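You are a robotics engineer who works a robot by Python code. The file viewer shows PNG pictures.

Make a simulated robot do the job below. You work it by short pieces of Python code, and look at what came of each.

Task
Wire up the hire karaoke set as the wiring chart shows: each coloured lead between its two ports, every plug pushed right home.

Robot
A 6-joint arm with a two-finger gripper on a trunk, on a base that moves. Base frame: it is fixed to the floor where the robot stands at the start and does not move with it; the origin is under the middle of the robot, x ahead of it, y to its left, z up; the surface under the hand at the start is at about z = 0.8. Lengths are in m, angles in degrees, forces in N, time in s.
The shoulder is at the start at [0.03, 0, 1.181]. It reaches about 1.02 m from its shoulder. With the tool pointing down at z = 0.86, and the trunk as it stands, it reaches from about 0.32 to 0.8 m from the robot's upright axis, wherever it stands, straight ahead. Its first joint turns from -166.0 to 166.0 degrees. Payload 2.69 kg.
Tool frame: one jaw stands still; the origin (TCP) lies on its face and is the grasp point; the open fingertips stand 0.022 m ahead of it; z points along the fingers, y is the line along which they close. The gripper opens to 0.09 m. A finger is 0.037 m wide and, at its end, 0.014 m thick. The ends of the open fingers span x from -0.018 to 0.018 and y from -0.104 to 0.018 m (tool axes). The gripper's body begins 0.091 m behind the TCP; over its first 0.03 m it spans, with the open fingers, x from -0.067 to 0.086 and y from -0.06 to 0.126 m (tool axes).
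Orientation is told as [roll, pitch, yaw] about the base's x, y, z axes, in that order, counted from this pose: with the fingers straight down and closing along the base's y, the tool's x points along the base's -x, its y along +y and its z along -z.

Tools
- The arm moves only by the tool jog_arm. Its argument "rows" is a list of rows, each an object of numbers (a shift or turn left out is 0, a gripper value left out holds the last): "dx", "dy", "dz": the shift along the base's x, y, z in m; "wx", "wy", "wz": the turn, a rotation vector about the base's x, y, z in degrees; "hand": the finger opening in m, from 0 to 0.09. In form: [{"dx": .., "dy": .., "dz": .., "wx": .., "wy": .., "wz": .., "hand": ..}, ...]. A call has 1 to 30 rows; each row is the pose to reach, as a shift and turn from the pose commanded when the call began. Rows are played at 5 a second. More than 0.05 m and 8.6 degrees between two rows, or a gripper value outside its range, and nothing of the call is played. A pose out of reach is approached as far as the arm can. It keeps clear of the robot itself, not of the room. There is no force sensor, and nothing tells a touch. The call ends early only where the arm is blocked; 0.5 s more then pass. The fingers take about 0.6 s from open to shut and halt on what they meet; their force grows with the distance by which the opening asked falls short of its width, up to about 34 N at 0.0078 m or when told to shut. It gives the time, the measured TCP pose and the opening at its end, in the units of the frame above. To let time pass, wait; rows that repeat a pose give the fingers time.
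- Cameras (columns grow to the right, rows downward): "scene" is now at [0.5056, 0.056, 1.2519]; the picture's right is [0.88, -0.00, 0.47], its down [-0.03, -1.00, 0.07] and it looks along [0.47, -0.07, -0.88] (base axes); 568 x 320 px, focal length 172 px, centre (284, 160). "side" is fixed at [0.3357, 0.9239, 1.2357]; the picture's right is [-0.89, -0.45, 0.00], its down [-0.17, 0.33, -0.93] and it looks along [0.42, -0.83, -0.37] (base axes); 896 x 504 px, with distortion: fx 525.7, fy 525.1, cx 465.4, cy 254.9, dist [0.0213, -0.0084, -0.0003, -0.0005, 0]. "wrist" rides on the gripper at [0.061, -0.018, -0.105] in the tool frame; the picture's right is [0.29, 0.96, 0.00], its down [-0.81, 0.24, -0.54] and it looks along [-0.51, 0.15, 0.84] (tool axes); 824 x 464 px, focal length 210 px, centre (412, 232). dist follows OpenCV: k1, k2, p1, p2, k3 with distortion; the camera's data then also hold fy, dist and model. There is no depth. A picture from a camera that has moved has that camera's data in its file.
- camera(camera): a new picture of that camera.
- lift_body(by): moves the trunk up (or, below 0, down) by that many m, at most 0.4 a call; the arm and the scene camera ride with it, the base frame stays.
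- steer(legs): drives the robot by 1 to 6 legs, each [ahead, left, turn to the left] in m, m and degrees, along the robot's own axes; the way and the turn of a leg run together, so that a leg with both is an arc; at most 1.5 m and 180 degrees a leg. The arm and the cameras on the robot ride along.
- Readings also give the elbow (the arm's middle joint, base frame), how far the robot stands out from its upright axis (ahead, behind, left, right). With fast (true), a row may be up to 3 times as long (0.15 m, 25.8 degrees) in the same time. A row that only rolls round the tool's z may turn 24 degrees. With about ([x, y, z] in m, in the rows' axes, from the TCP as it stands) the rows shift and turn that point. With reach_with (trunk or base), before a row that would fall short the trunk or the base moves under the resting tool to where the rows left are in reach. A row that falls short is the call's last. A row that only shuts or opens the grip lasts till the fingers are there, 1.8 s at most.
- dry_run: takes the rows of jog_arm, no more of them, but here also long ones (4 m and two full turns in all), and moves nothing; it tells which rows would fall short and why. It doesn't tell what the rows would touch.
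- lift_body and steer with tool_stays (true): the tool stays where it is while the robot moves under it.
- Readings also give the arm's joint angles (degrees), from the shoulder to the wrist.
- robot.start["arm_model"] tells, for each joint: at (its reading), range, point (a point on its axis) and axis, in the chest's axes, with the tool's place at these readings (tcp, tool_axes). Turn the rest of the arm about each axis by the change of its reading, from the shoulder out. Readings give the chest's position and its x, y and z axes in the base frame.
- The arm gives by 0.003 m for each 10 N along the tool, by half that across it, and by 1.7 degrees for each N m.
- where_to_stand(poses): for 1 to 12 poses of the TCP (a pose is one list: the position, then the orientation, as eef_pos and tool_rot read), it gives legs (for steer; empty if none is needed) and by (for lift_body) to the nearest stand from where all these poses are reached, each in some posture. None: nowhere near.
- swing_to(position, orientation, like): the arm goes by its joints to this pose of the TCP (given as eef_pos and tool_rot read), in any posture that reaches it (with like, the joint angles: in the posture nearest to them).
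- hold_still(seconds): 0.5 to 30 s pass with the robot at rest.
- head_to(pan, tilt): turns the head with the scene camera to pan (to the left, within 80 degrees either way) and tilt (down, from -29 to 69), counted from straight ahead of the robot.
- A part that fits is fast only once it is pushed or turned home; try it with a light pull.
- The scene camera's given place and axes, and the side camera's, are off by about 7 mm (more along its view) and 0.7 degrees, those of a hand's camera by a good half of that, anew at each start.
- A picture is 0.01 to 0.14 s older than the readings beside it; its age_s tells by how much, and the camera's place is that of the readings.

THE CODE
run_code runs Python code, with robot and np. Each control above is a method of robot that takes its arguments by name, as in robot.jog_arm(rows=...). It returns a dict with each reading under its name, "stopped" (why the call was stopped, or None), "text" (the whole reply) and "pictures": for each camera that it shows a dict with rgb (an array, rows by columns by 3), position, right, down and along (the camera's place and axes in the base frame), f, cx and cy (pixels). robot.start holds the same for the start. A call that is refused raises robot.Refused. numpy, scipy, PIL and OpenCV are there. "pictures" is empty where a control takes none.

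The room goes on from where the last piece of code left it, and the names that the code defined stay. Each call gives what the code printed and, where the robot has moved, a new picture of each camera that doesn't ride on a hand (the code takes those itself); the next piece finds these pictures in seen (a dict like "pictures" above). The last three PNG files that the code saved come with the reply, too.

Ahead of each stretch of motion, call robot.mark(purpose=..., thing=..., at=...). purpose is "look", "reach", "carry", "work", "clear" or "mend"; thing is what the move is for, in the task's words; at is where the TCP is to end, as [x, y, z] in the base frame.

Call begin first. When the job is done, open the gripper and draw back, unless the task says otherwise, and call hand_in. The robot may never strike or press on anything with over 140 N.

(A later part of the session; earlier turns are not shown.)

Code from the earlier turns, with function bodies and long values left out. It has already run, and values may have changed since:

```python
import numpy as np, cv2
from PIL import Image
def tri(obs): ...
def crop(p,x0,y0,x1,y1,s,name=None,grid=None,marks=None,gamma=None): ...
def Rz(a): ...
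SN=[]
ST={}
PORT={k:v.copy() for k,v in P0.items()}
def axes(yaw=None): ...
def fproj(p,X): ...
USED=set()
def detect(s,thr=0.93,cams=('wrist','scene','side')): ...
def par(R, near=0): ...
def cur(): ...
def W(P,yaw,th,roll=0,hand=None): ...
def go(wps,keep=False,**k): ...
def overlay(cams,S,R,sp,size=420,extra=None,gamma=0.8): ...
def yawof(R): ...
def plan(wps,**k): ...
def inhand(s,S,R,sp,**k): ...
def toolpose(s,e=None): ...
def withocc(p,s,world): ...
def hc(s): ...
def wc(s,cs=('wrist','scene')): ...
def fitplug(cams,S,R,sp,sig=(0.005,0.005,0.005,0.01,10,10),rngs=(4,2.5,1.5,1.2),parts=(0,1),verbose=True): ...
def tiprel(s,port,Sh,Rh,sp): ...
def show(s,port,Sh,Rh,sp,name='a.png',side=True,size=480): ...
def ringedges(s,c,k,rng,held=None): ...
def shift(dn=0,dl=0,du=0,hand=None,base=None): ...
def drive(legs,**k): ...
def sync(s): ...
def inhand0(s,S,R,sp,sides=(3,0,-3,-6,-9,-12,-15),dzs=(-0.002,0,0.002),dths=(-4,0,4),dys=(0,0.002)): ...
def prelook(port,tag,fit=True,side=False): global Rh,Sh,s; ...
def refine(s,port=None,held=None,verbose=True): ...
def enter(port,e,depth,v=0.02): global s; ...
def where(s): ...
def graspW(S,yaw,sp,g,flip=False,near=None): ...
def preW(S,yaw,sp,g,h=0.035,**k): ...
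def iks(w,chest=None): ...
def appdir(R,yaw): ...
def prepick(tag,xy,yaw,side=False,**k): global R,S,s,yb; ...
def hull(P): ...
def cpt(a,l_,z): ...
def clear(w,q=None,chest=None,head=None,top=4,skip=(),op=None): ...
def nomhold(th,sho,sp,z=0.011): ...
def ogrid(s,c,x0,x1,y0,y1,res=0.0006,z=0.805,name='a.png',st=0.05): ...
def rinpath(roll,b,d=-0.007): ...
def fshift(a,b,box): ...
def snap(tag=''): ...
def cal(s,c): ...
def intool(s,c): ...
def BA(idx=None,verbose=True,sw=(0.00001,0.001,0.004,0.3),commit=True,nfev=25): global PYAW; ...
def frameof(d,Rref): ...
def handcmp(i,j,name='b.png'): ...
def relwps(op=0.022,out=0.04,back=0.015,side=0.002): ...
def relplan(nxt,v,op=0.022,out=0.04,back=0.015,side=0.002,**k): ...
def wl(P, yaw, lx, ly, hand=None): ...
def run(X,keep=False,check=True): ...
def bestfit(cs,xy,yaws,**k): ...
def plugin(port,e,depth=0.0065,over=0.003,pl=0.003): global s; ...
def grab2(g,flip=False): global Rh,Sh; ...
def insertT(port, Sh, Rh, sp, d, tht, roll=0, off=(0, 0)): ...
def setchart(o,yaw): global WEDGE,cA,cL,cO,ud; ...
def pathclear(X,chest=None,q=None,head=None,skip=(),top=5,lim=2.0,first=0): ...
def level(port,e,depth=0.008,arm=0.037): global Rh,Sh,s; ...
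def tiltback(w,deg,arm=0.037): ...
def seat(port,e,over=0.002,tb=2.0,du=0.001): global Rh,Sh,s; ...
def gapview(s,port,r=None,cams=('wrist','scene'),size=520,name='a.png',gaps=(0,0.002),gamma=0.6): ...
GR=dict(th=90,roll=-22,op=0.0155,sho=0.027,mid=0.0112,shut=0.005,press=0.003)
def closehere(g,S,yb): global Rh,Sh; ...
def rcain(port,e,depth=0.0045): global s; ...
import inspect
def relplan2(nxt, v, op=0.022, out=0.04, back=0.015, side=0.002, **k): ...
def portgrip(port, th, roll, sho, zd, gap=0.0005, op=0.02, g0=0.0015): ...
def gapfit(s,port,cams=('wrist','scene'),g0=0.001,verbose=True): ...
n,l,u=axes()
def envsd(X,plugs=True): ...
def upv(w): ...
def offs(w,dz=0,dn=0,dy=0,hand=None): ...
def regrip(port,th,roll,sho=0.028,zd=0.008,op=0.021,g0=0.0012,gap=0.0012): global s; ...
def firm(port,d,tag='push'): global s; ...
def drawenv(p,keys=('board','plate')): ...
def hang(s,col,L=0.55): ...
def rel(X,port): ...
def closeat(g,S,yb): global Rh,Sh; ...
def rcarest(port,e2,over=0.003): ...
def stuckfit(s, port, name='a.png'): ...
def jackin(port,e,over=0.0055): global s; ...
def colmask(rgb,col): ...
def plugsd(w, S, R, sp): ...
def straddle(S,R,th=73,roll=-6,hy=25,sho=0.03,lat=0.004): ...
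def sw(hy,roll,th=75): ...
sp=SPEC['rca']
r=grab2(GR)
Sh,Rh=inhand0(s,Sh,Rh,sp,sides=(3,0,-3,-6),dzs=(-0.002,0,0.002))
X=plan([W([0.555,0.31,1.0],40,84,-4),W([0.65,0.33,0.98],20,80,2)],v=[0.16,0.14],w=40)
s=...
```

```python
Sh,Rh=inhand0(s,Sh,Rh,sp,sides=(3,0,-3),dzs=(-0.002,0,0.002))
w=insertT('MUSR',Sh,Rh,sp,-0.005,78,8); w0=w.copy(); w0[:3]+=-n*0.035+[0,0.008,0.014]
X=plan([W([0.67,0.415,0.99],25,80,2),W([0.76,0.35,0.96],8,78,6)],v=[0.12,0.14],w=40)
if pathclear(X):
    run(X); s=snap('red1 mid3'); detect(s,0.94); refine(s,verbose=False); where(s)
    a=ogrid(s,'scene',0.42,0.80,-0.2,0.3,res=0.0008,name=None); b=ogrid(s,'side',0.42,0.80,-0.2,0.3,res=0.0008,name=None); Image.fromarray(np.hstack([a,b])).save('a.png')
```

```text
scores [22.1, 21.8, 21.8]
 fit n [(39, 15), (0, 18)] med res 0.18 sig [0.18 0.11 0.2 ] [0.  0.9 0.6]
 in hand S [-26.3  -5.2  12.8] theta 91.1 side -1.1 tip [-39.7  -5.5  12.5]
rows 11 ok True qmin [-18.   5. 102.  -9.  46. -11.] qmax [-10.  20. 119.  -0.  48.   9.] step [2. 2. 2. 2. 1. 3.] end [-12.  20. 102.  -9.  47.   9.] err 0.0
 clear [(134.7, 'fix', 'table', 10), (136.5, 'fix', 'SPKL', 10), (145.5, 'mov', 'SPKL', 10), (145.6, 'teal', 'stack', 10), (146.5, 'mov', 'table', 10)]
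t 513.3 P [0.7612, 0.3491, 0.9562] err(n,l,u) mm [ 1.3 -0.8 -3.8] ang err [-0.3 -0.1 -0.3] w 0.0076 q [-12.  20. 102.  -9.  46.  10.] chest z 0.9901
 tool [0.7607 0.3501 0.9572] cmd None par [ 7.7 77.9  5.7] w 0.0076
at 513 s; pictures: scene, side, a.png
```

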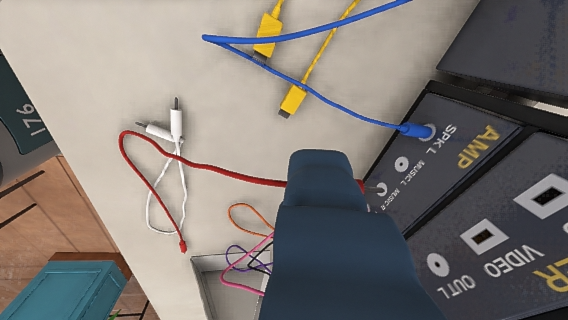

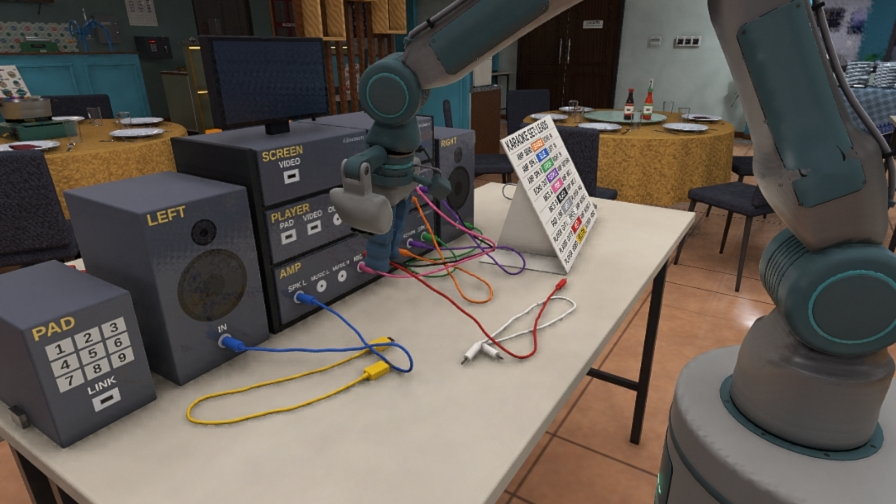

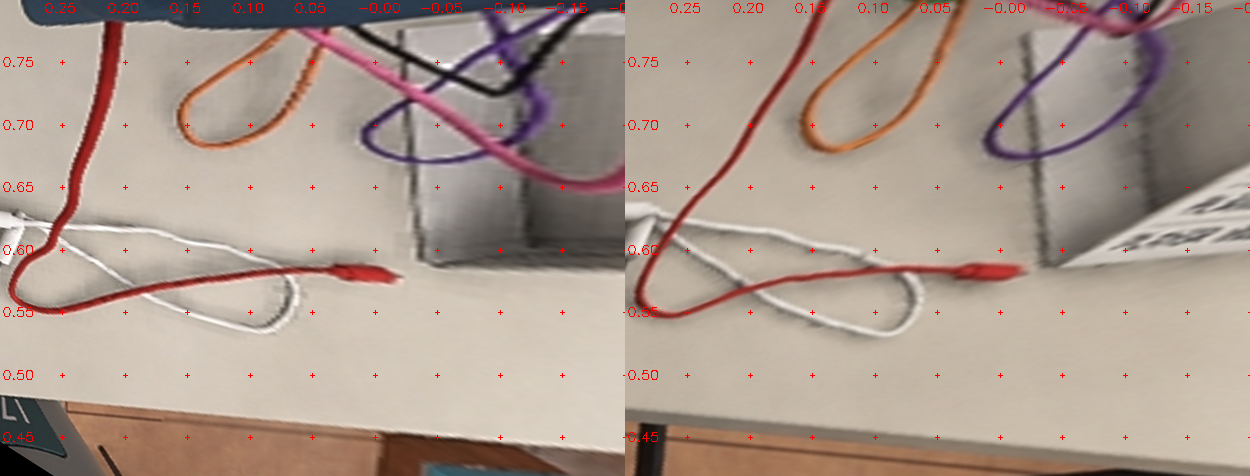

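```python
w=insertT('MUSR',Sh,Rh,sp,-0.005,80,8); w0=w.copy(); w0[:3]+=-n*0.03+[0,0.016,0.02]
print(clear(insertT('MUSR',Sh,Rh,sp,0.005,80,8),op=0.02))
X=plan([w0,w],v=[0.15,0.08],w=40)
if pathclear(X):
    run(X); e=prelook('MUSR','MUSR pre'); Image.fromarray(s['wrist']['rgb']).save('b.png')
```

```text
[(3.9, 'mov', 'MIC1'), (7.4, 'teal', 'stack'), (15.6, 'fix', 'stack'), (17.3, 'mov', 'stack')]
rows 10 ok True qmin [-12.  20.  81. -13.  46.   9.] qmax [ -3.  43. 102.  -9.  48.  16.] step [1. 4. 3. 1. 1. 2.] end [ -3.  43.  81. -13.  48.  14.] err 0.0
 clear [(15.4, 'mov', 'MIC1', 9), (17.4, 'teal', 'stack', 9), (25.6, 'fix', 'stack', 9), (27.6, 'fix', 'table', 9), (27.7, 'mov', 'stack', 9)]
t 515.7 P [0.8756, 0.2564, 0.8543] err(n,l,u) mm [-1.8  0.2  1.4] ang err [ 0.1 -0.1  0.1] w 0.0076 q [ -4.  42.  83. -13.  48.  15.] chest z 0.9879
 rings sMUSL:39/0.08 sMUSR:36/0.12 e [-0.1  0.7 -0.3] [-0. -0. -0.] dport [ 0.27 -0.77 -0.31]
 tip rel. port (in,left,up) mm [-7.58  2.03  2.18] axis yaw,pitch,roll [  1.7  10.9 -28.2]
 fit n [(41, 13), (0, 16)] med res 0.15 sig [0.12 0.1  0.17] [0.  0.6 0.4]
 in hand S [-26.1  -5.4  11.8] theta 87.0 side 0.4 tip [-39.5  -5.3  12.5]
 tip rel. port (in,left,up) mm [-7.8   2.2   2.13] axis yaw,pitch,roll [  2.6   6.8 -28.7]
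at 517 s; pictures: scene, side, a.png, b.png
```

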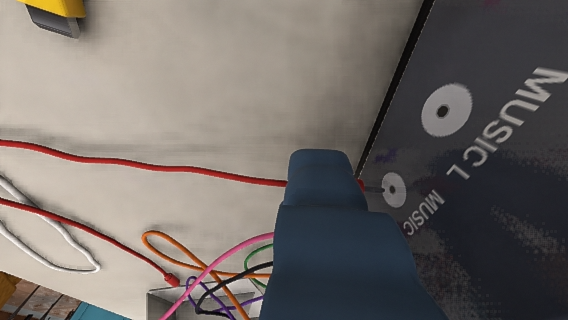

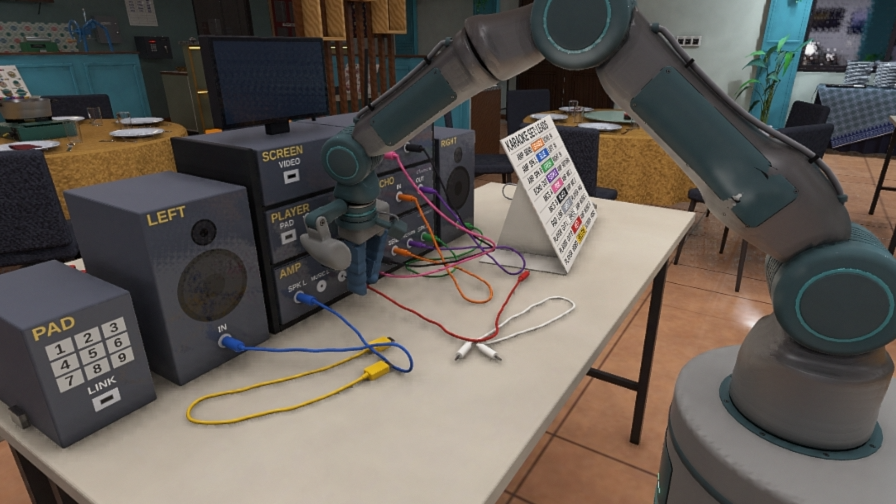

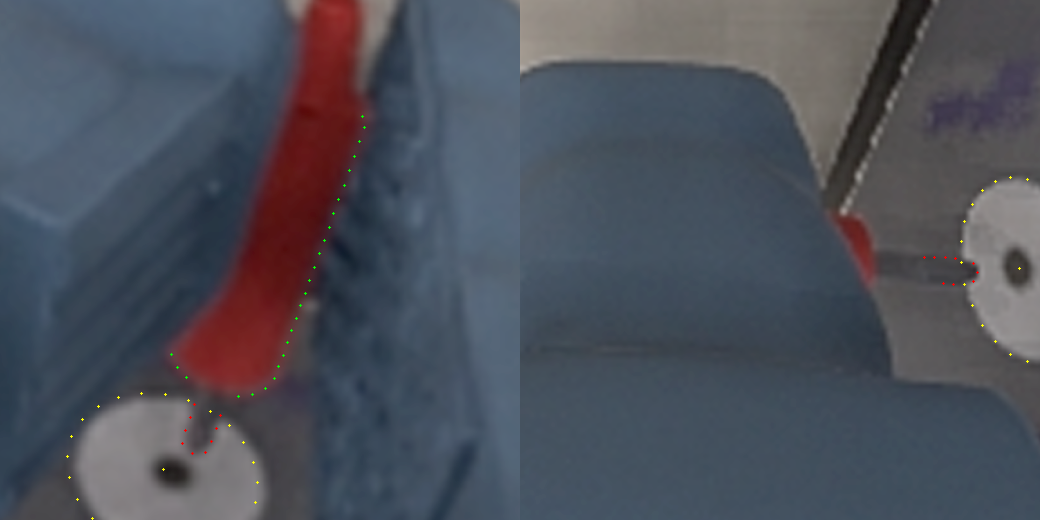

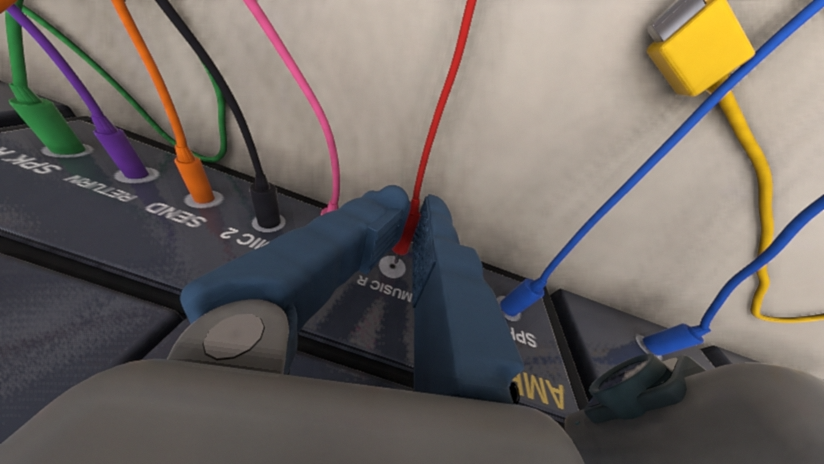

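```python
PORT['MUSR']=PORT['MUSR']-np.array([0.00027,-0.00077,-0.00031])
def holeuv(s,c,port,rad=4.5):
    p=cal(s,c); uv=fproj(p,PORT[port][None])[0]; g=p['rgb'].astype(float).mean(2)
    for it in range(3):
        x0,y0=int(round(uv[0])),int(round(uv[1])); ys,xs=np.mgrid[y0-8:y0+9,x0-8:x0+9]; v=g[ys,xs]; m=np.hypot(xs-uv[0],ys-uv[1])<rad
        hi=np.percentile(v[m],85); lo=v[m].min(); w_=np.clip((hi-v)/(hi-lo)-0.35,0,1)*m; uv=np.array([(xs*w_).sum(),(ys*w_).sum()])/w_.sum()
    return p,uv
def holefix(s,port,rad=(3.3,4.2)):
    ob=[holeuv(s,c,port,r_) for c,r_ in zip(('wrist','scene'),rad)]; X_,r_=tri(ob); print(' hole rel',rel(X_,port),r_); return X_
holefix(s,'MUSR')
for tag,port in (('SEND pre','SEND'),('EIN pre','EIN'),('EOUT pre','EOUT')): holefix([z for z in SN if z['tag']==tag][-1],port)
```

```text
hole rel [-0.8  0.3  0.5] [array([ 0., -0.]), array([0., 0.])]
 hole rel [-0.2  0.2  0.1] [array([ 0., -0.]), array([0.1, 0. ])]
 hole rel [-0.1  0.2 -0. ] [array([ 0., -0.]), array([0.1, 0. ])]
 hole rel [-0.4  0.2  0.2] [array([ 0., -0.]), array([0.1, 0. ])]
at 517 s; pictures: none, as the robot has not moved
```

```python
src=inspect.getsource(ringedges).replace('35<pr[j+6]<115','20<pr[j+6]<115').replace('dd[j]<14','dd[j]<11'); exec(src)
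s['e']=np.zeros(6); refine(s,'MUSR',(Sh,Rh,sp)); holefix(s,'MUSR')
Sh,Rh=inhand(s,Sh,frameof(Rh[:,0]*0.5+0.5*np.array([-1,0,0.]),Rh),sp,rngs=(1.5,1.2),sig=(0.0003,0.001,0.001,0.01,1,1)); e=tiprel(s,'MUSR',Sh,Rh,sp)
def rcastart(port,e):
    global s
    robot.mark(purpose='work',thing='plug into '+port,at=[float(v) for v in cur()[0][:3]+axes()[0]*(sp['Lp']-e[0])])
    e2=enter(port,e+[0,0,-0.0001],0.0045,v=0.015); a,b=inhand(s,Sh,Rh,sp,rngs=(2,1.5,1.2),parts=(0,),sig=(0.002,0.001,0.001,0.01,2,2),verbose=False)
    slip=-(a-Sh)@Rh[:,0]; print(' slip mm %.1f'%(slip*1000)); show(s,port,Sh,Rh,sp,side=False,size=420,name='c.png')
    if e2[0]-max(slip,0)<0.0012 or np.hypot(*e2[1:])>0.0016: print('NOT IN?'); return None
    e3=level(port,e2); show(s,port,Sh,Rh,sp,side=False,size=420,name='a.png'); return e3
if abs(e[1])<0.003 and abs(e[2])<0.003: e3=rcastart('MUSR',e)
```

```text
rings wMUSR:22/0.05 sMUSL:38/0.10 sMUSR:36/0.11 e [ 0.5  0.4 -0.8] [-0.01 -0.   -0.01] dport [ 0.02 -0.06 -0.04]
 hole rel [-0.3  0.1  0. ] [array([ 0., -0.]), array([0., 0.])]
 fit n [(41, 12), (0, 16)] med res 0.14 sig [0.12 0.09 0.16] [0.  0.6 0.4]
 in hand S [-26.1  -5.4  11.7] theta 87.2 side 0.5 tip [-39.5  -5.3  12.4]
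 tip rel. port (in,left,up) mm [-6.99  1.32  1.43] axis yaw,pitch,roll [  2.7   6.9 -28.7]
t 518.4 P [0.8858, 0.2563, 0.8525] err(n,l,u) mm [-1.3  2.2 -0.5] ang err [0.  0.1 0. ] w 0.0076 q [ -3.  43.  80. -12.  49.  14.] chest z 0.9898
 tip rel. port (in,left,up) mm [3.25 0.19 0.01] axis yaw,pitch,roll [  2.7   6.8 -28.7]
 in hand S [-25.   -5.5  11.5] theta 87.4 side -0.6 tip [-38.4  -5.6  12.2]
 slip mm 1.0
t 519.7 P [0.8894, 0.2562, 0.8552] err(n,l,u) mm [-2.5  0.9 -2.1] ang err [0.1 0.7 0. ] w 0.0076 q [ -3.  44.  78. -12.  50.  14.] chest z 0.9898
 fit n [(40, 0), (0, 0)] med res 0.21 sig [1.12 0.6  0.84] [0.  2.1 1.3]
 in hand S [-25.1  -5.1  13.3] theta 81.8 side 1.0 tip [-38.4  -4.9  15.3]
 tip rel. port (in,left,up) mm [ 5.7   1.2  -0.87] axis yaw,pitch,roll [  2.3   1.  -28.8]
at 520 s; pictures: scene, side, c.png, a.png
```

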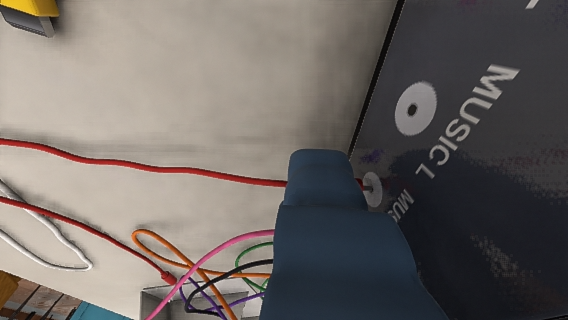

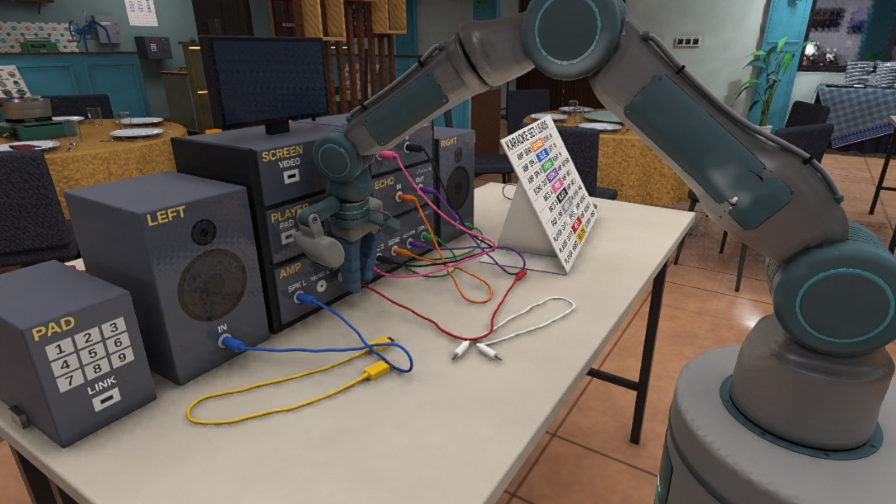

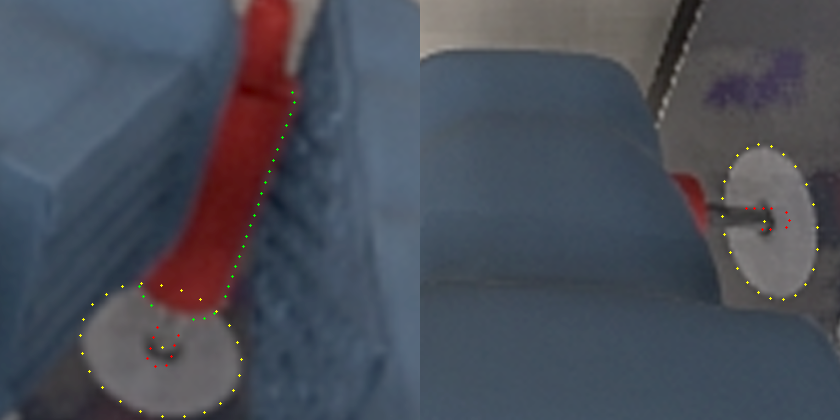

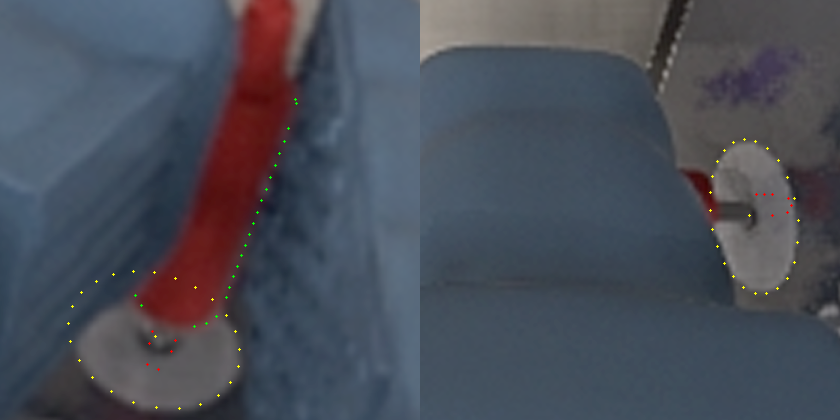

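```python
def rcaregrip(port,g0,roll=8,op=0.018,th=76):
    global s
    P_,R_=toolpose(s); c=np.r_[P_,par(R_),op]; w1=offs(c,0,-0.0002,0.0003,0.0115); w2=offs(c,-0.001,-0.001,0.0015,op)
    G0=portgrip(port,th,roll,0.026,0.005,gap=0.002,op=op,g0=g0); G0[2]-=0.0005
    X=np.array([w1,w2,w2*0.5+G0*0.5,G0])
    if not pathclear(X,lim=1.4): raise Exception('near')
    run(X,keep=True); s=snap(port+' astride'); refine(s,verbose=False); return stuckfit(s,port,'b.png')
def rcaclose(port,g0,roll=8,op=0.018,th=76):
    global s
    sync(s); G1=portgrip(port,th,roll,0.026,0.005,gap=-0.0003,op=0.003,g0=g0); c=cur()[0]; a=c*0.4+G1*0.6; a[6]=0.0112
    run(np.array([a,G1,G1]),keep=True); s=snap(port+' regrip'); refine(s,verbose=False); print(' w',s['r']['width'])
b=rcaregrip('MUSR',0.0075)
```

```text
rows 4 ok True qmin [ -4.  42.  78. -15.  43.  14.] qmax [ -3.  44.  83. -12.  50.  18.] step [0. 1. 2. 1. 3. 2.] end [ -4.  42.  83. -15.  43.  18.] err 0.0
 clear [(5.1, 'teal', 'stack', 0), (8.4, 'mov', 'MIC1', 2), (12.7, 'fix', 'stack', 3), (16.1, 'mov', 'stack', 0), (20.2, 'body', 'stack', 0)]
t 521.5 P [0.889, 0.258, 0.852] err(n,l,u) mm [-0.2  0.3  0.5] ang err [0.1 0.3 0.2] w 0.0181 q [ -4.  42.  83. -15.  43.  18.] chest z 0.9893
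[(8.8, np.float64(10.0), 0, -2), (8.7, np.float64(8.0), 0, 2), (8.7, np.float64(11.0), 0, -2), (8.7, np.float64(9.0), 0, -2), (8.7, np.float64(9.0), 0, 0), (8.4, np.float64(10.0), 0, 0)]
at 522 s; pictures: scene, side, b.png
```

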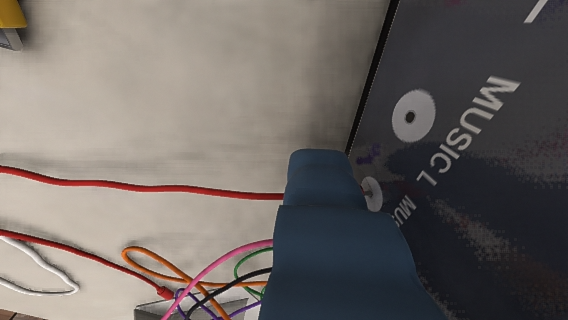

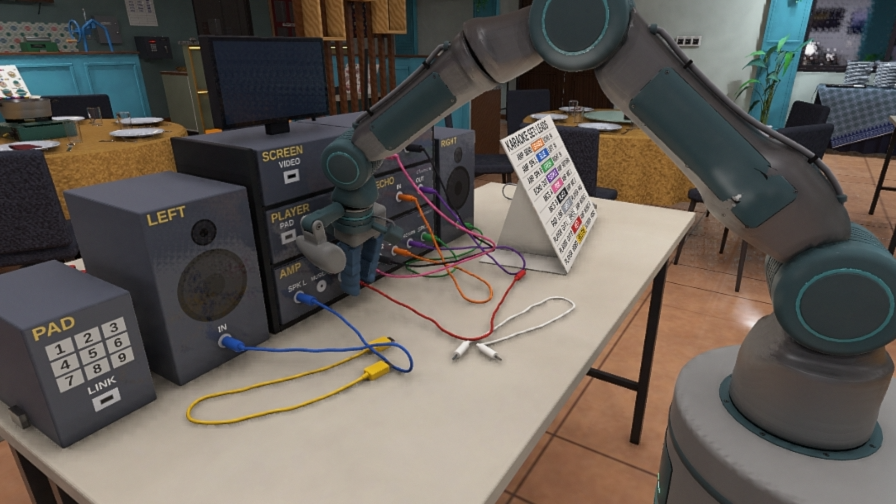

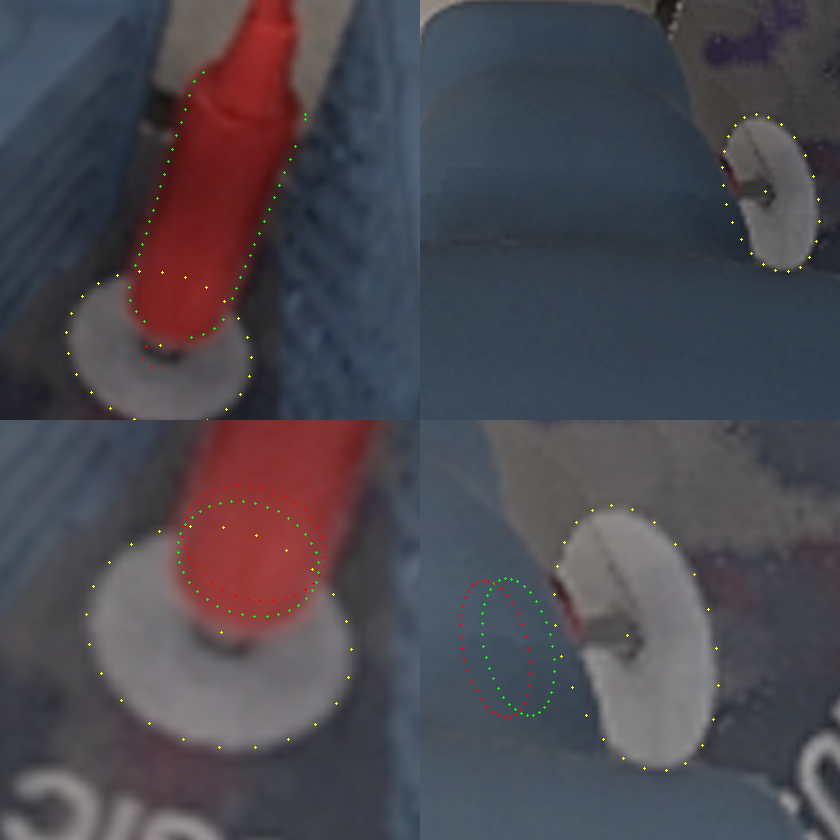

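```python
rcaclose('MUSR',0.0075)
mv,lag=firm('MUSR',0.0142); Image.open('a.png').save('b.png'); print(clear(np.r_[toolpose(s)[0],par(toolpose(s)[1]),0.0106],top=3))
if mv>0.0065 and lag>0.0055: mv,lag=firm('MUSR',-lag-0.002,'pull')
```

```text
t 522.3 P [0.8893, 0.2558, 0.851] err(n,l,u) mm [ 0.3  0.4 -1.4] ang err [-0.2 -0.  -0.2] w 0.0102 q [ -3.  42.  84. -14.  42.  17.] chest z 0.9893
 w 0.0102
t 523.4 P [0.8957, 0.255, 0.8525] err(n,l,u) mm [-7.5  0.2  0.1] ang err [-0.5  0.7 -0.1] w 0.0102 q [ -3.  43.  80. -14.  45.  17.] chest z 0.9898
 gap MUSR {'wrist': 0.82, 'scene': 0.5}
 moved mm 6.55 lag 8.2
[(5.8, 'teal', 'stack'), (6.8, 'fix', 'stack'), (10.5, 'mov', 'stack')]
t 524.4 P [0.8956, 0.2549, 0.8523] err(n,l,u) mm [ 2.6  0.1 -0.1] ang err [-0.2  0.2 -0.3] w 0.0102 q [ -3.  42.  82. -14.  44.  17.] chest z 0.9886
 gap MUSR {'wrist': 0.96, 'scene': 0.5}
 moved mm -0.20 lag -1.8
at 524 s; pictures: scene, side, b.png, a.png
```

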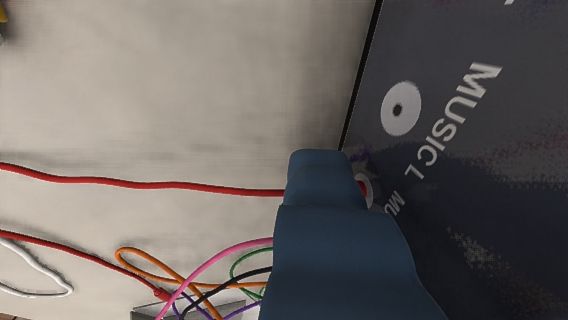

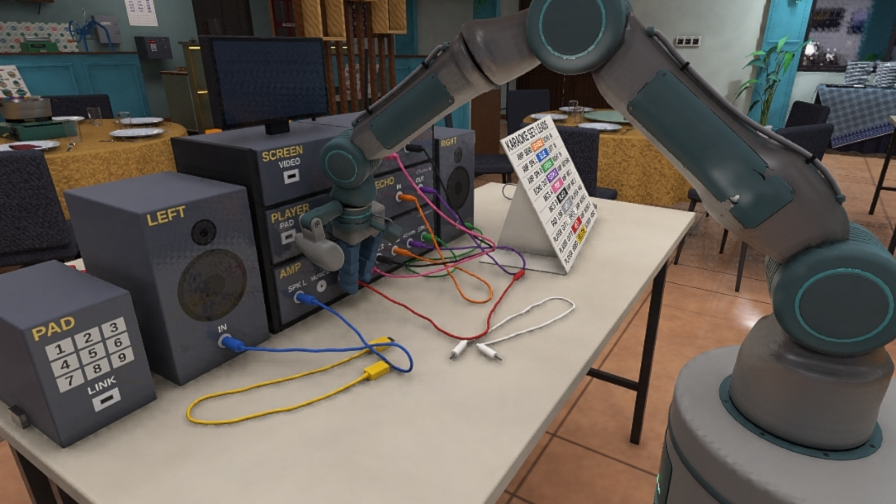

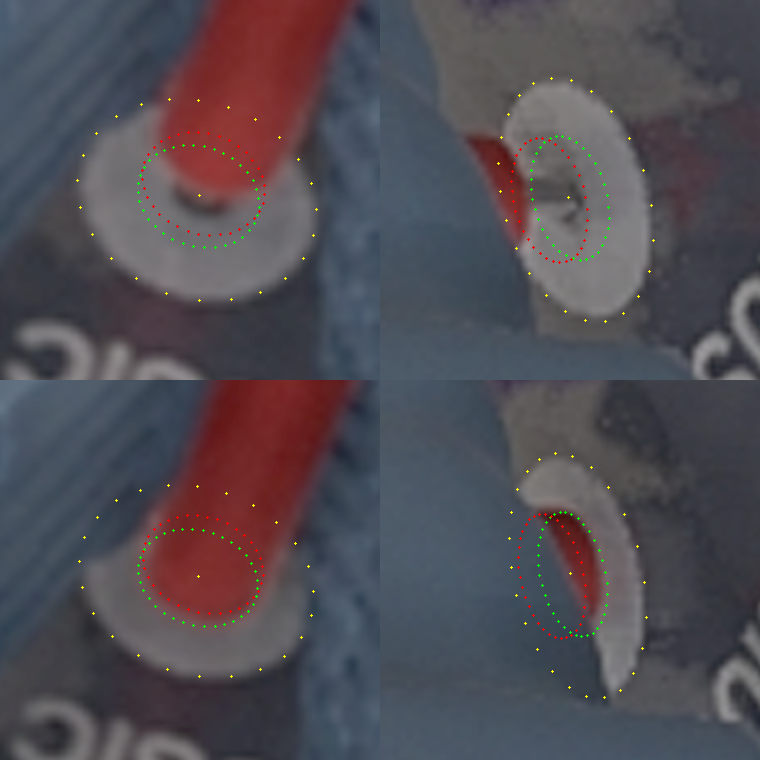

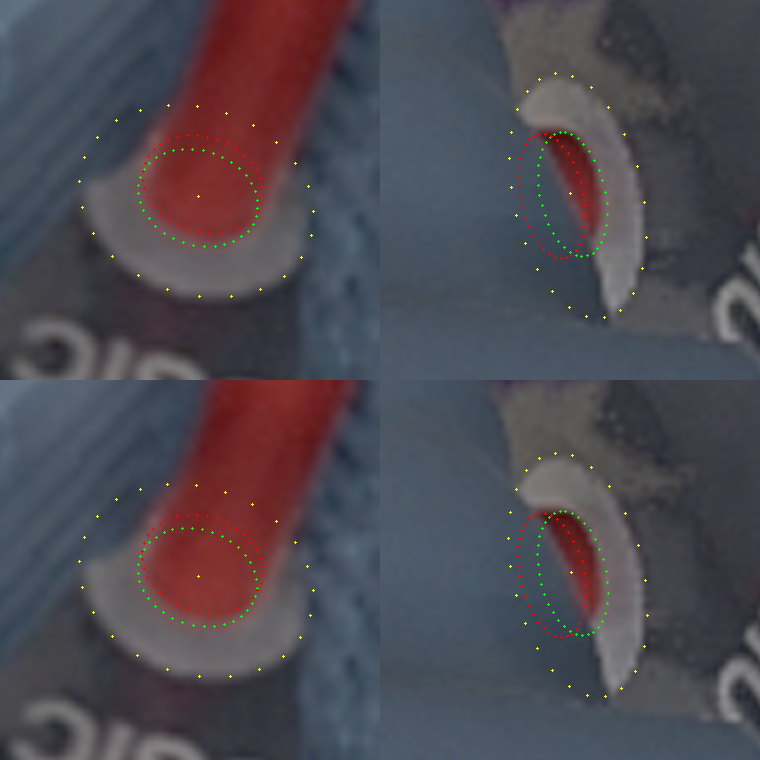

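```python
go([shift(0,-0.0004,0)],v=0.02,ta=0.1,keep=True) if False else None
ga=gapview(s,'MUSR',name=None,size=380); P_a=toolpose(s)[0]
go([shift(0.0118,-0.0005,-0.0004)],v=0.03,ta=0.2,keep=True); s=snap('MUSR push2'); refine(s,verbose=False); gapfit(s,'MUSR',g0=0.0005); lag=(ST['cmd'][0]-toolpose(s)[0])@n; print('moved',(toolpose(s)[0]-P_a)@n*1000,'lag',lag*1000,s['r']['width'])
Image.fromarray(np.vstack([ga,gapview(s,'MUSR',name=None,size=380)])).save('a.png')
a=ogrid(s,'side',0.5,0.85,-0.1,0.36,res=0.0006,name='b.png')
```

```text
t 525.2 P [0.8957, 0.255, 0.8526] err(n,l,u) mm [-9.1  0.7  0.6] ang err [-0.5  0.8 -0. ] w 0.0102 q [ -3.  43.  80. -14.  45.  17.] chest z 0.9901
 gap MUSR {'wrist': 0.82, 'scene': 0.5}
moved 0.3364517933862845 lag 9.662301683981212 0.0102
at 525 s; pictures: scene, side, a.png, b.png
```

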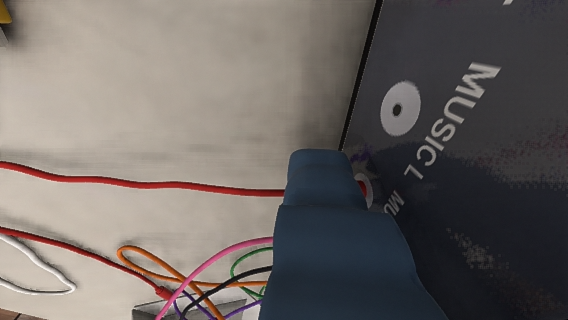

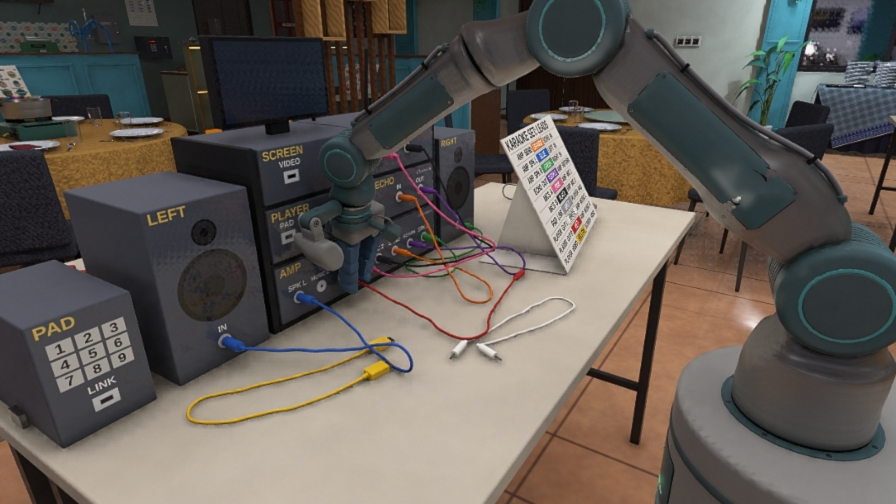

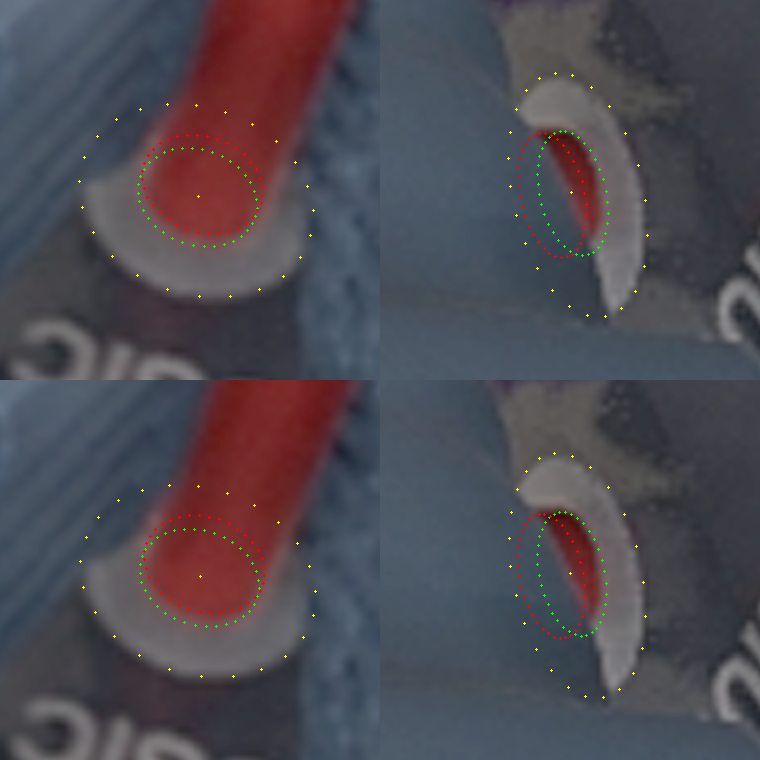

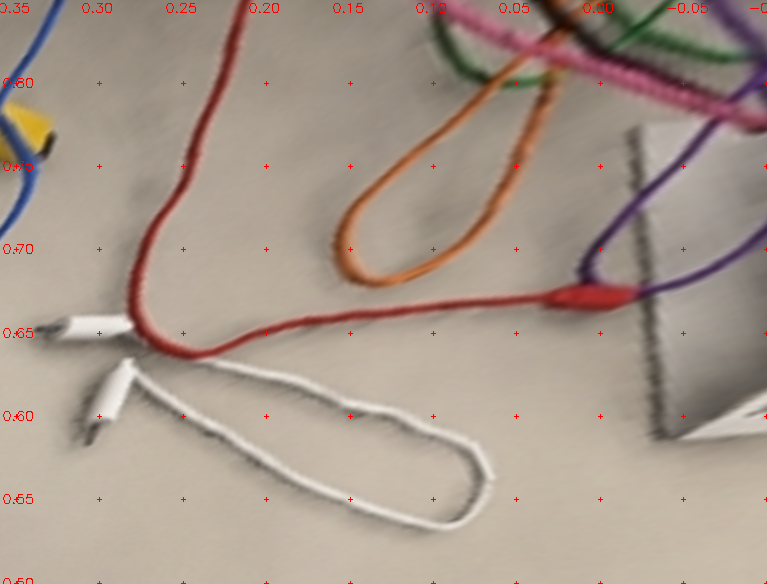

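```python
USED.add('MUSR'); cs=[withocc(cal(s,'scene'),s,True),cal(s,'side')]
S,R=bestfit(cs,(0.672,-0.008),(-88,-95,-80),ds=(0,0.005,-0.005)); yb=yawof(R); Image.fromarray(overlay(cs,S,R,sp,400)).save('a.png')
for dy in (0,0.02,0.04,0.06):
  for dx in (0,-0.02):
    A,G,R_=graspW(S+[dx,dy,0],yb,sp,GR,near=-90); qs=[z for z in iks(G) if z[4]>0]; print(dx,dy,clear(G,qs[0],skip=('table',),top=3),qs[0].round(0))
crop(s['side'],440,215,600,330,7,name='b.png')
```

```text
plug [ 0.6688 -0.0067  0.8069] yaw -92.7 pitch 0.1 [13.0, 12.7, 12.0, 11.9, 11.7]
0 0 [(10.5, 'teal', 'board'), (19.2, 'head', 'board'), (29.0, 'body', 'board')] [ 31.  27. 122.  41.  16.  23.]
-0.02 0 [(15.8, 'teal', 'board'), (19.2, 'head', 'board'), (31.8, 'body', 'board')] [ 33.  25. 125.  45.  15.  17.]
0 0.02 [(30.4, 'teal', 'board'), (39.2, 'head', 'board'), (47.3, 'body', 'board')] [ 29.  26. 124.  42.  15.  24.]
-0.02 0.02 [(33.3, 'teal', 'board'), (39.0, 'head', 'board'), (51.6, 'body', 'board')] [ 30.  24. 127.  47.  14.  18.]
0 0.04 [(50.4, 'teal', 'board'), (59.0, 'head', 'board'), (66.2, 'body', 'board')] [ 27.  25. 125.  43.  13.  25.]
-0.02 0.04 [(52.6, 'teal', 'board'), (58.9, 'head', 'board'), (71.3, 'body', 'board')] [ 28.  23. 128.  48.  13.  19.]
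0 0.06 [(70.4, 'teal', 'board'), (78.8, 'head', 'board'), (85.6, 'body', 'board')] [ 24.  24. 127.  43.  12.  27.]
-0.02 0.06 [(72.3, 'teal', 'board'), (78.9, 'head', 'board'), (91.0, 'body', 'board')] [ 26.  22. 130.  49.  11.  20.]
at 525 s; pictures: a.png, b.png
```

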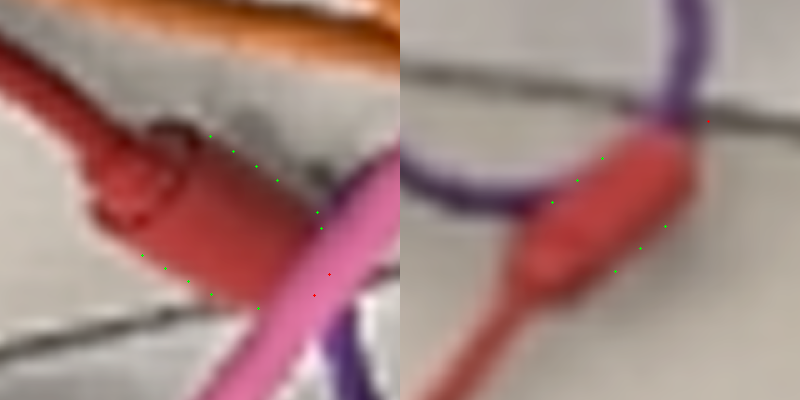

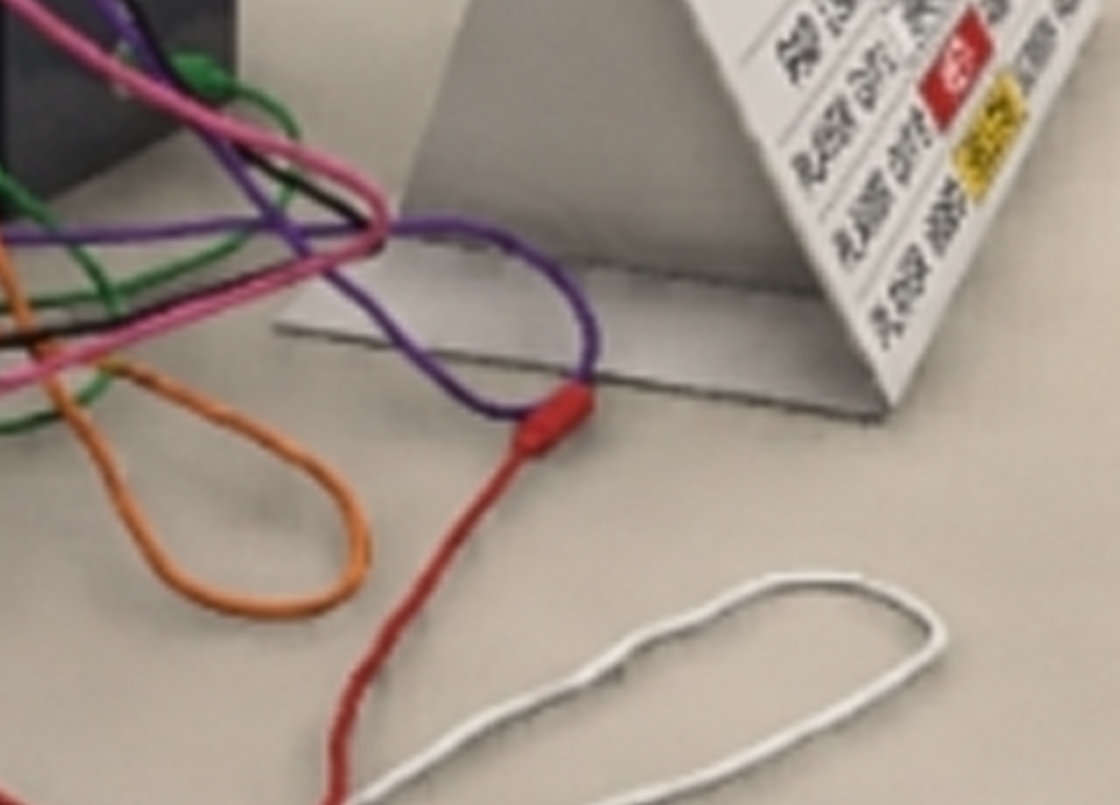

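```python
A,G,R_=graspW(S,yb,sp,dict(GR,sho=0.04),near=-90); pre=A.copy(); pre[:3]+=appdir(R_,yb)*0.036
X=relplan2([wl([0.80,0.28,0.92],-10,-8,6,0.0155),wl([0.65,0.18,0.93],-65,-6,8,0.0155),pre],v=[0.2,0.22,0.14],op=0.018,out=0.034,back=0.012,w=55)
if pathclear(X,first=4):
    robot.mark(purpose='reach',thing='red lead, second plug',at=[float(v) for v in G[:3]])
    run(X); prepick('red2 pre',S[:2],yb,side=False); Image.fromarray(s['wrist']['rgb']).save('b.png'); where(s)
    a=ogrid(s,'wrist',0.6,0.76,-0.06,0.1,res=0.0003,name=None,st=0.02); b=ogrid(s,'scene',0.6,0.76,-0.06,0.1,res=0.0003,name=None,st=0.02); Image.fromarray(np.hstack([a,b])).save('c.png')
```

```text
rows 20 ok True qmin [ -5.  12.  80. -14.  19.  17.] qmax [ 31.  44. 124.  33.  49.  63.] step [ 4.  4.  5. 10.  4.  9.] end [ 31.  20. 124.  33.  19.  32.] err 0.0
 clear [(7.5, 'fix', 'MUSR', 4), (14.6, 'mov', 'MUSR', 4), (16.7, 'teal', 'stack', 4), (18.5, 'fix', 'stack', 4), (22.2, 'mov', 'stack', 4)]
t 530.1 P [0.6588, 0.035, 0.8562] err(n,l,u) mm [ 0.7  1.2 -1.1] ang err [-0.2  0.   0. ] w 0.0155 q [ 31.  19. 125.  32.  19.  33.] chest z 0.9889
 plug [ 0.6702 -0.0051  0.8084] yaw -91.5 pitch 1.1 scores [14.6, 14.5, 14.4, 14.3, 10.6]
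 tool [0.6587 0.0348 0.8574] cmd None par [-92.9  90.  -21.9] w 0.0155
at 530 s; pictures: scene, side, a.png, b.png, c.png
```

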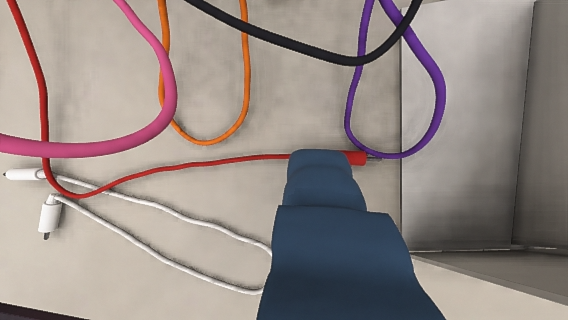

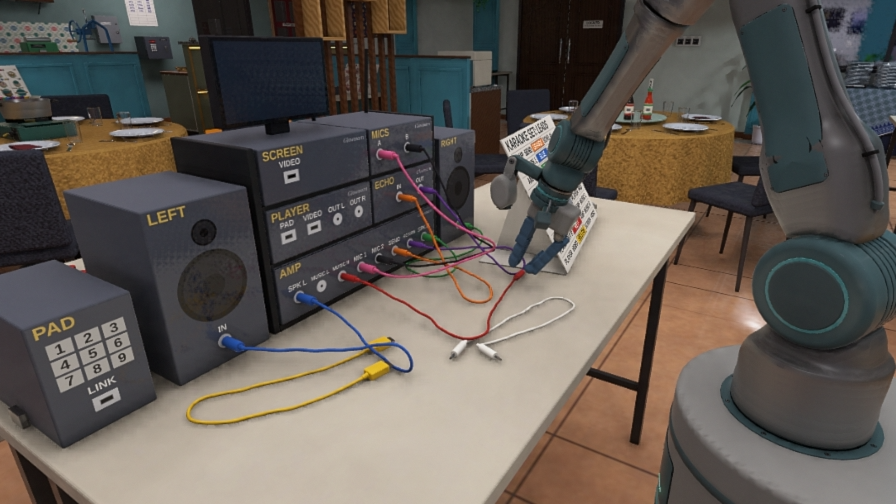

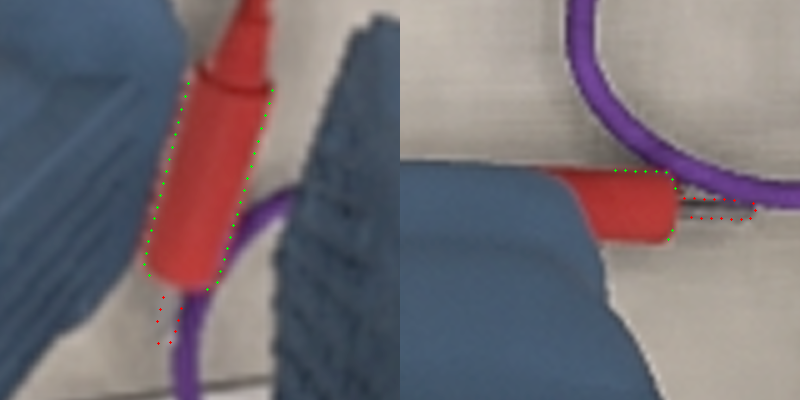

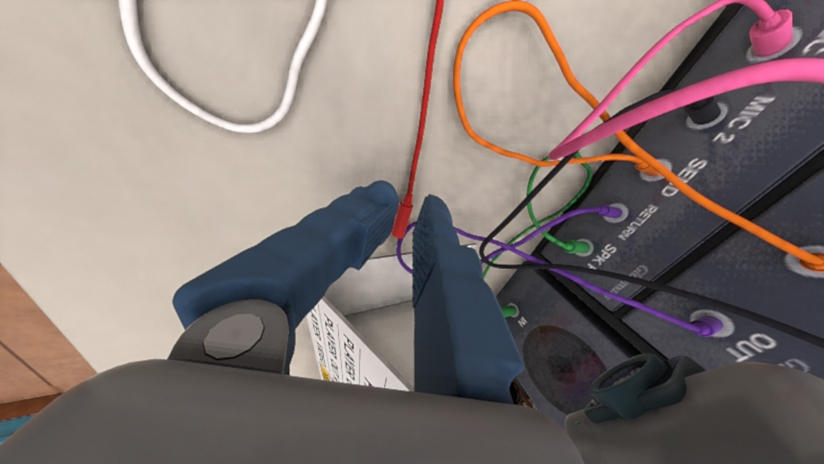

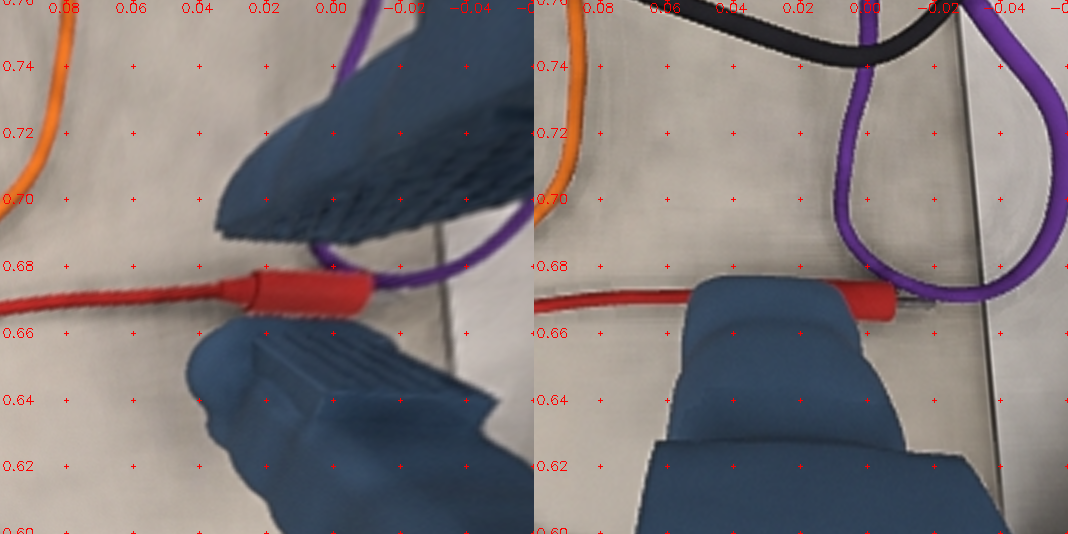

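```python
S,R=fitplug(wc(s),np.array([0.6705,-0.007,0.8062]),Rz(-91),sp,sig=(0.003,0.003,0.0005,0.01,0.5,4)); yb=yawof(R); print(S,yb)
sync(s); A,G,R_=graspW(S,yb,sp,dict(GR,sho=0.036,gap=0.002),near=-90); a_,l_,_=axes(yb); A[2]+=0.0004; A0=A.copy(); A0[:3]+=appdir(R_,yb)*0.015
B=A.copy(); B[:3]+=-l_*0.018+a_*0.003; B[3]-=3
X=plan([A0,A,B],v=[0.07,0.04,0.04],w=25,ta=0.25); X[:,6]=GR['op']
if pathclear(X,skip=('table',)):
    run(X,keep=True); s=snap('red2 slid'); refine(s,verbose=False); where(s)
    S,R=bestfit(wc(s),(S-l_*0.016)[:2],(yb-4,yb+2,yb+8),ds=(0,0.003,-0.003),zs=0.001,ps=1); yb=yawof(R); P_,R_=toolpose(s); print('in tool',(R_.T@(S-P_)*1000).round(1),(R_.T@(S-R[:,0]*0.031-P_)*1000).round(1))
    Image.fromarray(overlay(wc(s),S,R,sp,420)).save('a.png')
```

```text
fit n [(54, 9), (17, 14)] med res 0.32 sig [0.14 0.09 0.22] [0.  0.5 0.5]
[ 0.6702 -0.0053  0.8078] -91.23740699807875
rows 7 ok True qmin [ 30.  19. 123.  32.  15.  24.] qmax [ 31.  25. 125.  42.  19.  33.] step [0. 2. 1. 3. 1. 4.] end [ 31.  24. 125.  42.  15.  24.] err 0.0
 clear [(20.4, 'teal', 'board', 3), (25.4, 'head', 'board', 6), (38.8, 'body', 'board', 3), (45.0, 'fix', 'plate', 6), (45.9, 'fix', 'board', 6)]
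t 531.9 P [0.6541, 0.027, 0.8244] err(n,l,u) mm [-0.5 -1.1  0.1] ang err [-0.  -0.1 -0.1] w 0.0155 q [ 31.  23. 126.  43.  15.  22.] chest z 0.9889
 tool [0.6539 0.0278 0.8251] cmd [0.6546 0.028  0.8243] par [-94.2  89.8 -22.2] w 0.0155
 plug [ 0.6517 -0.0089  0.8021] yaw -100.4 pitch -0.7 [11.7, 11.4, 11.4, 11.3, 11.3]
in tool [-36.7  -8.2  21.6] [-5.9 -5.  22.4]
at 532 s; pictures: scene, side, a.png
```

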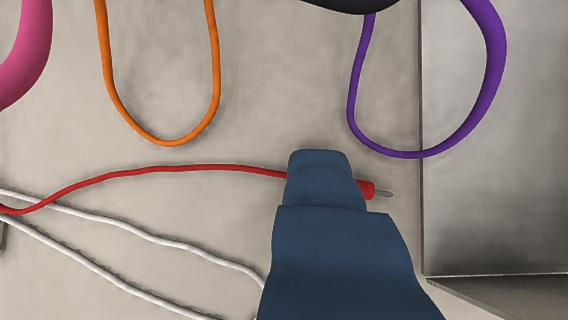

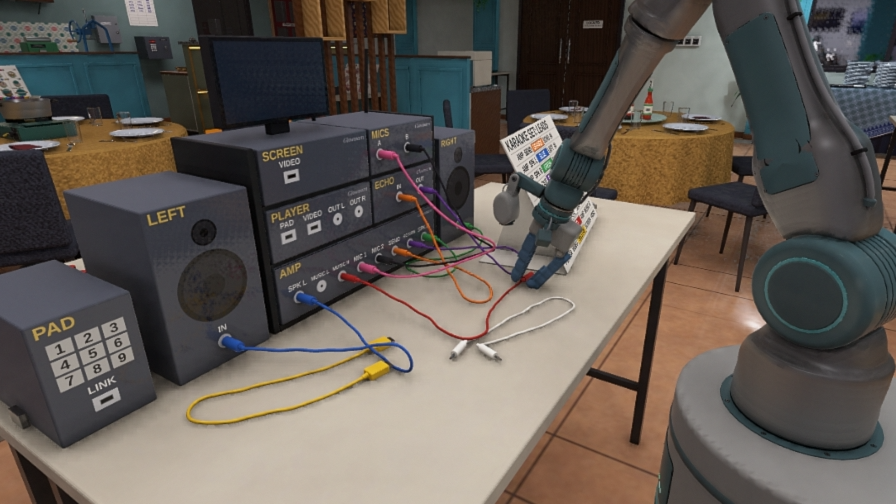

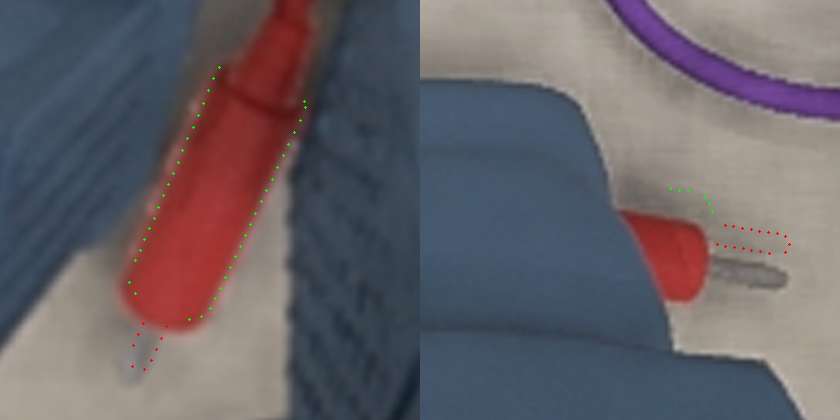

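```python
import inspect
s=snap('red2 astride b'); detect(s,0.94); refine(s,verbose=False); where(s)
cs=wc(s)
S,R=bestfit(cs,(0.649,-0.008),(-96,-101,-106),ds=(-0.004,0,0.004),zs=0.0007,ps=1.5); yb=yawof(R)
Image.fromarray(overlay(cs,S,R,sp,450,gamma=0.8)).save('a.png')
Image.fromarray(s['wrist']['rgb'] if 'wrist' in s else cal(s,'wrist')['rgb']).save('b.png')
crop(cal(s,'scene'),0,0,568,320,2,'c.png')
```

```text
tool [0.6539 0.0278 0.8251] cmd [0.6546 0.028  0.8243] par [-94.2  89.8 -22.2] w 0.0155
 plug [ 0.6487 -0.0062  0.8071] yaw -102.3 pitch 1.3 [17.8, 17.8, 17.8, 17.8, 17.8]
at 532 s; pictures: a.png, b.png, c.png
```

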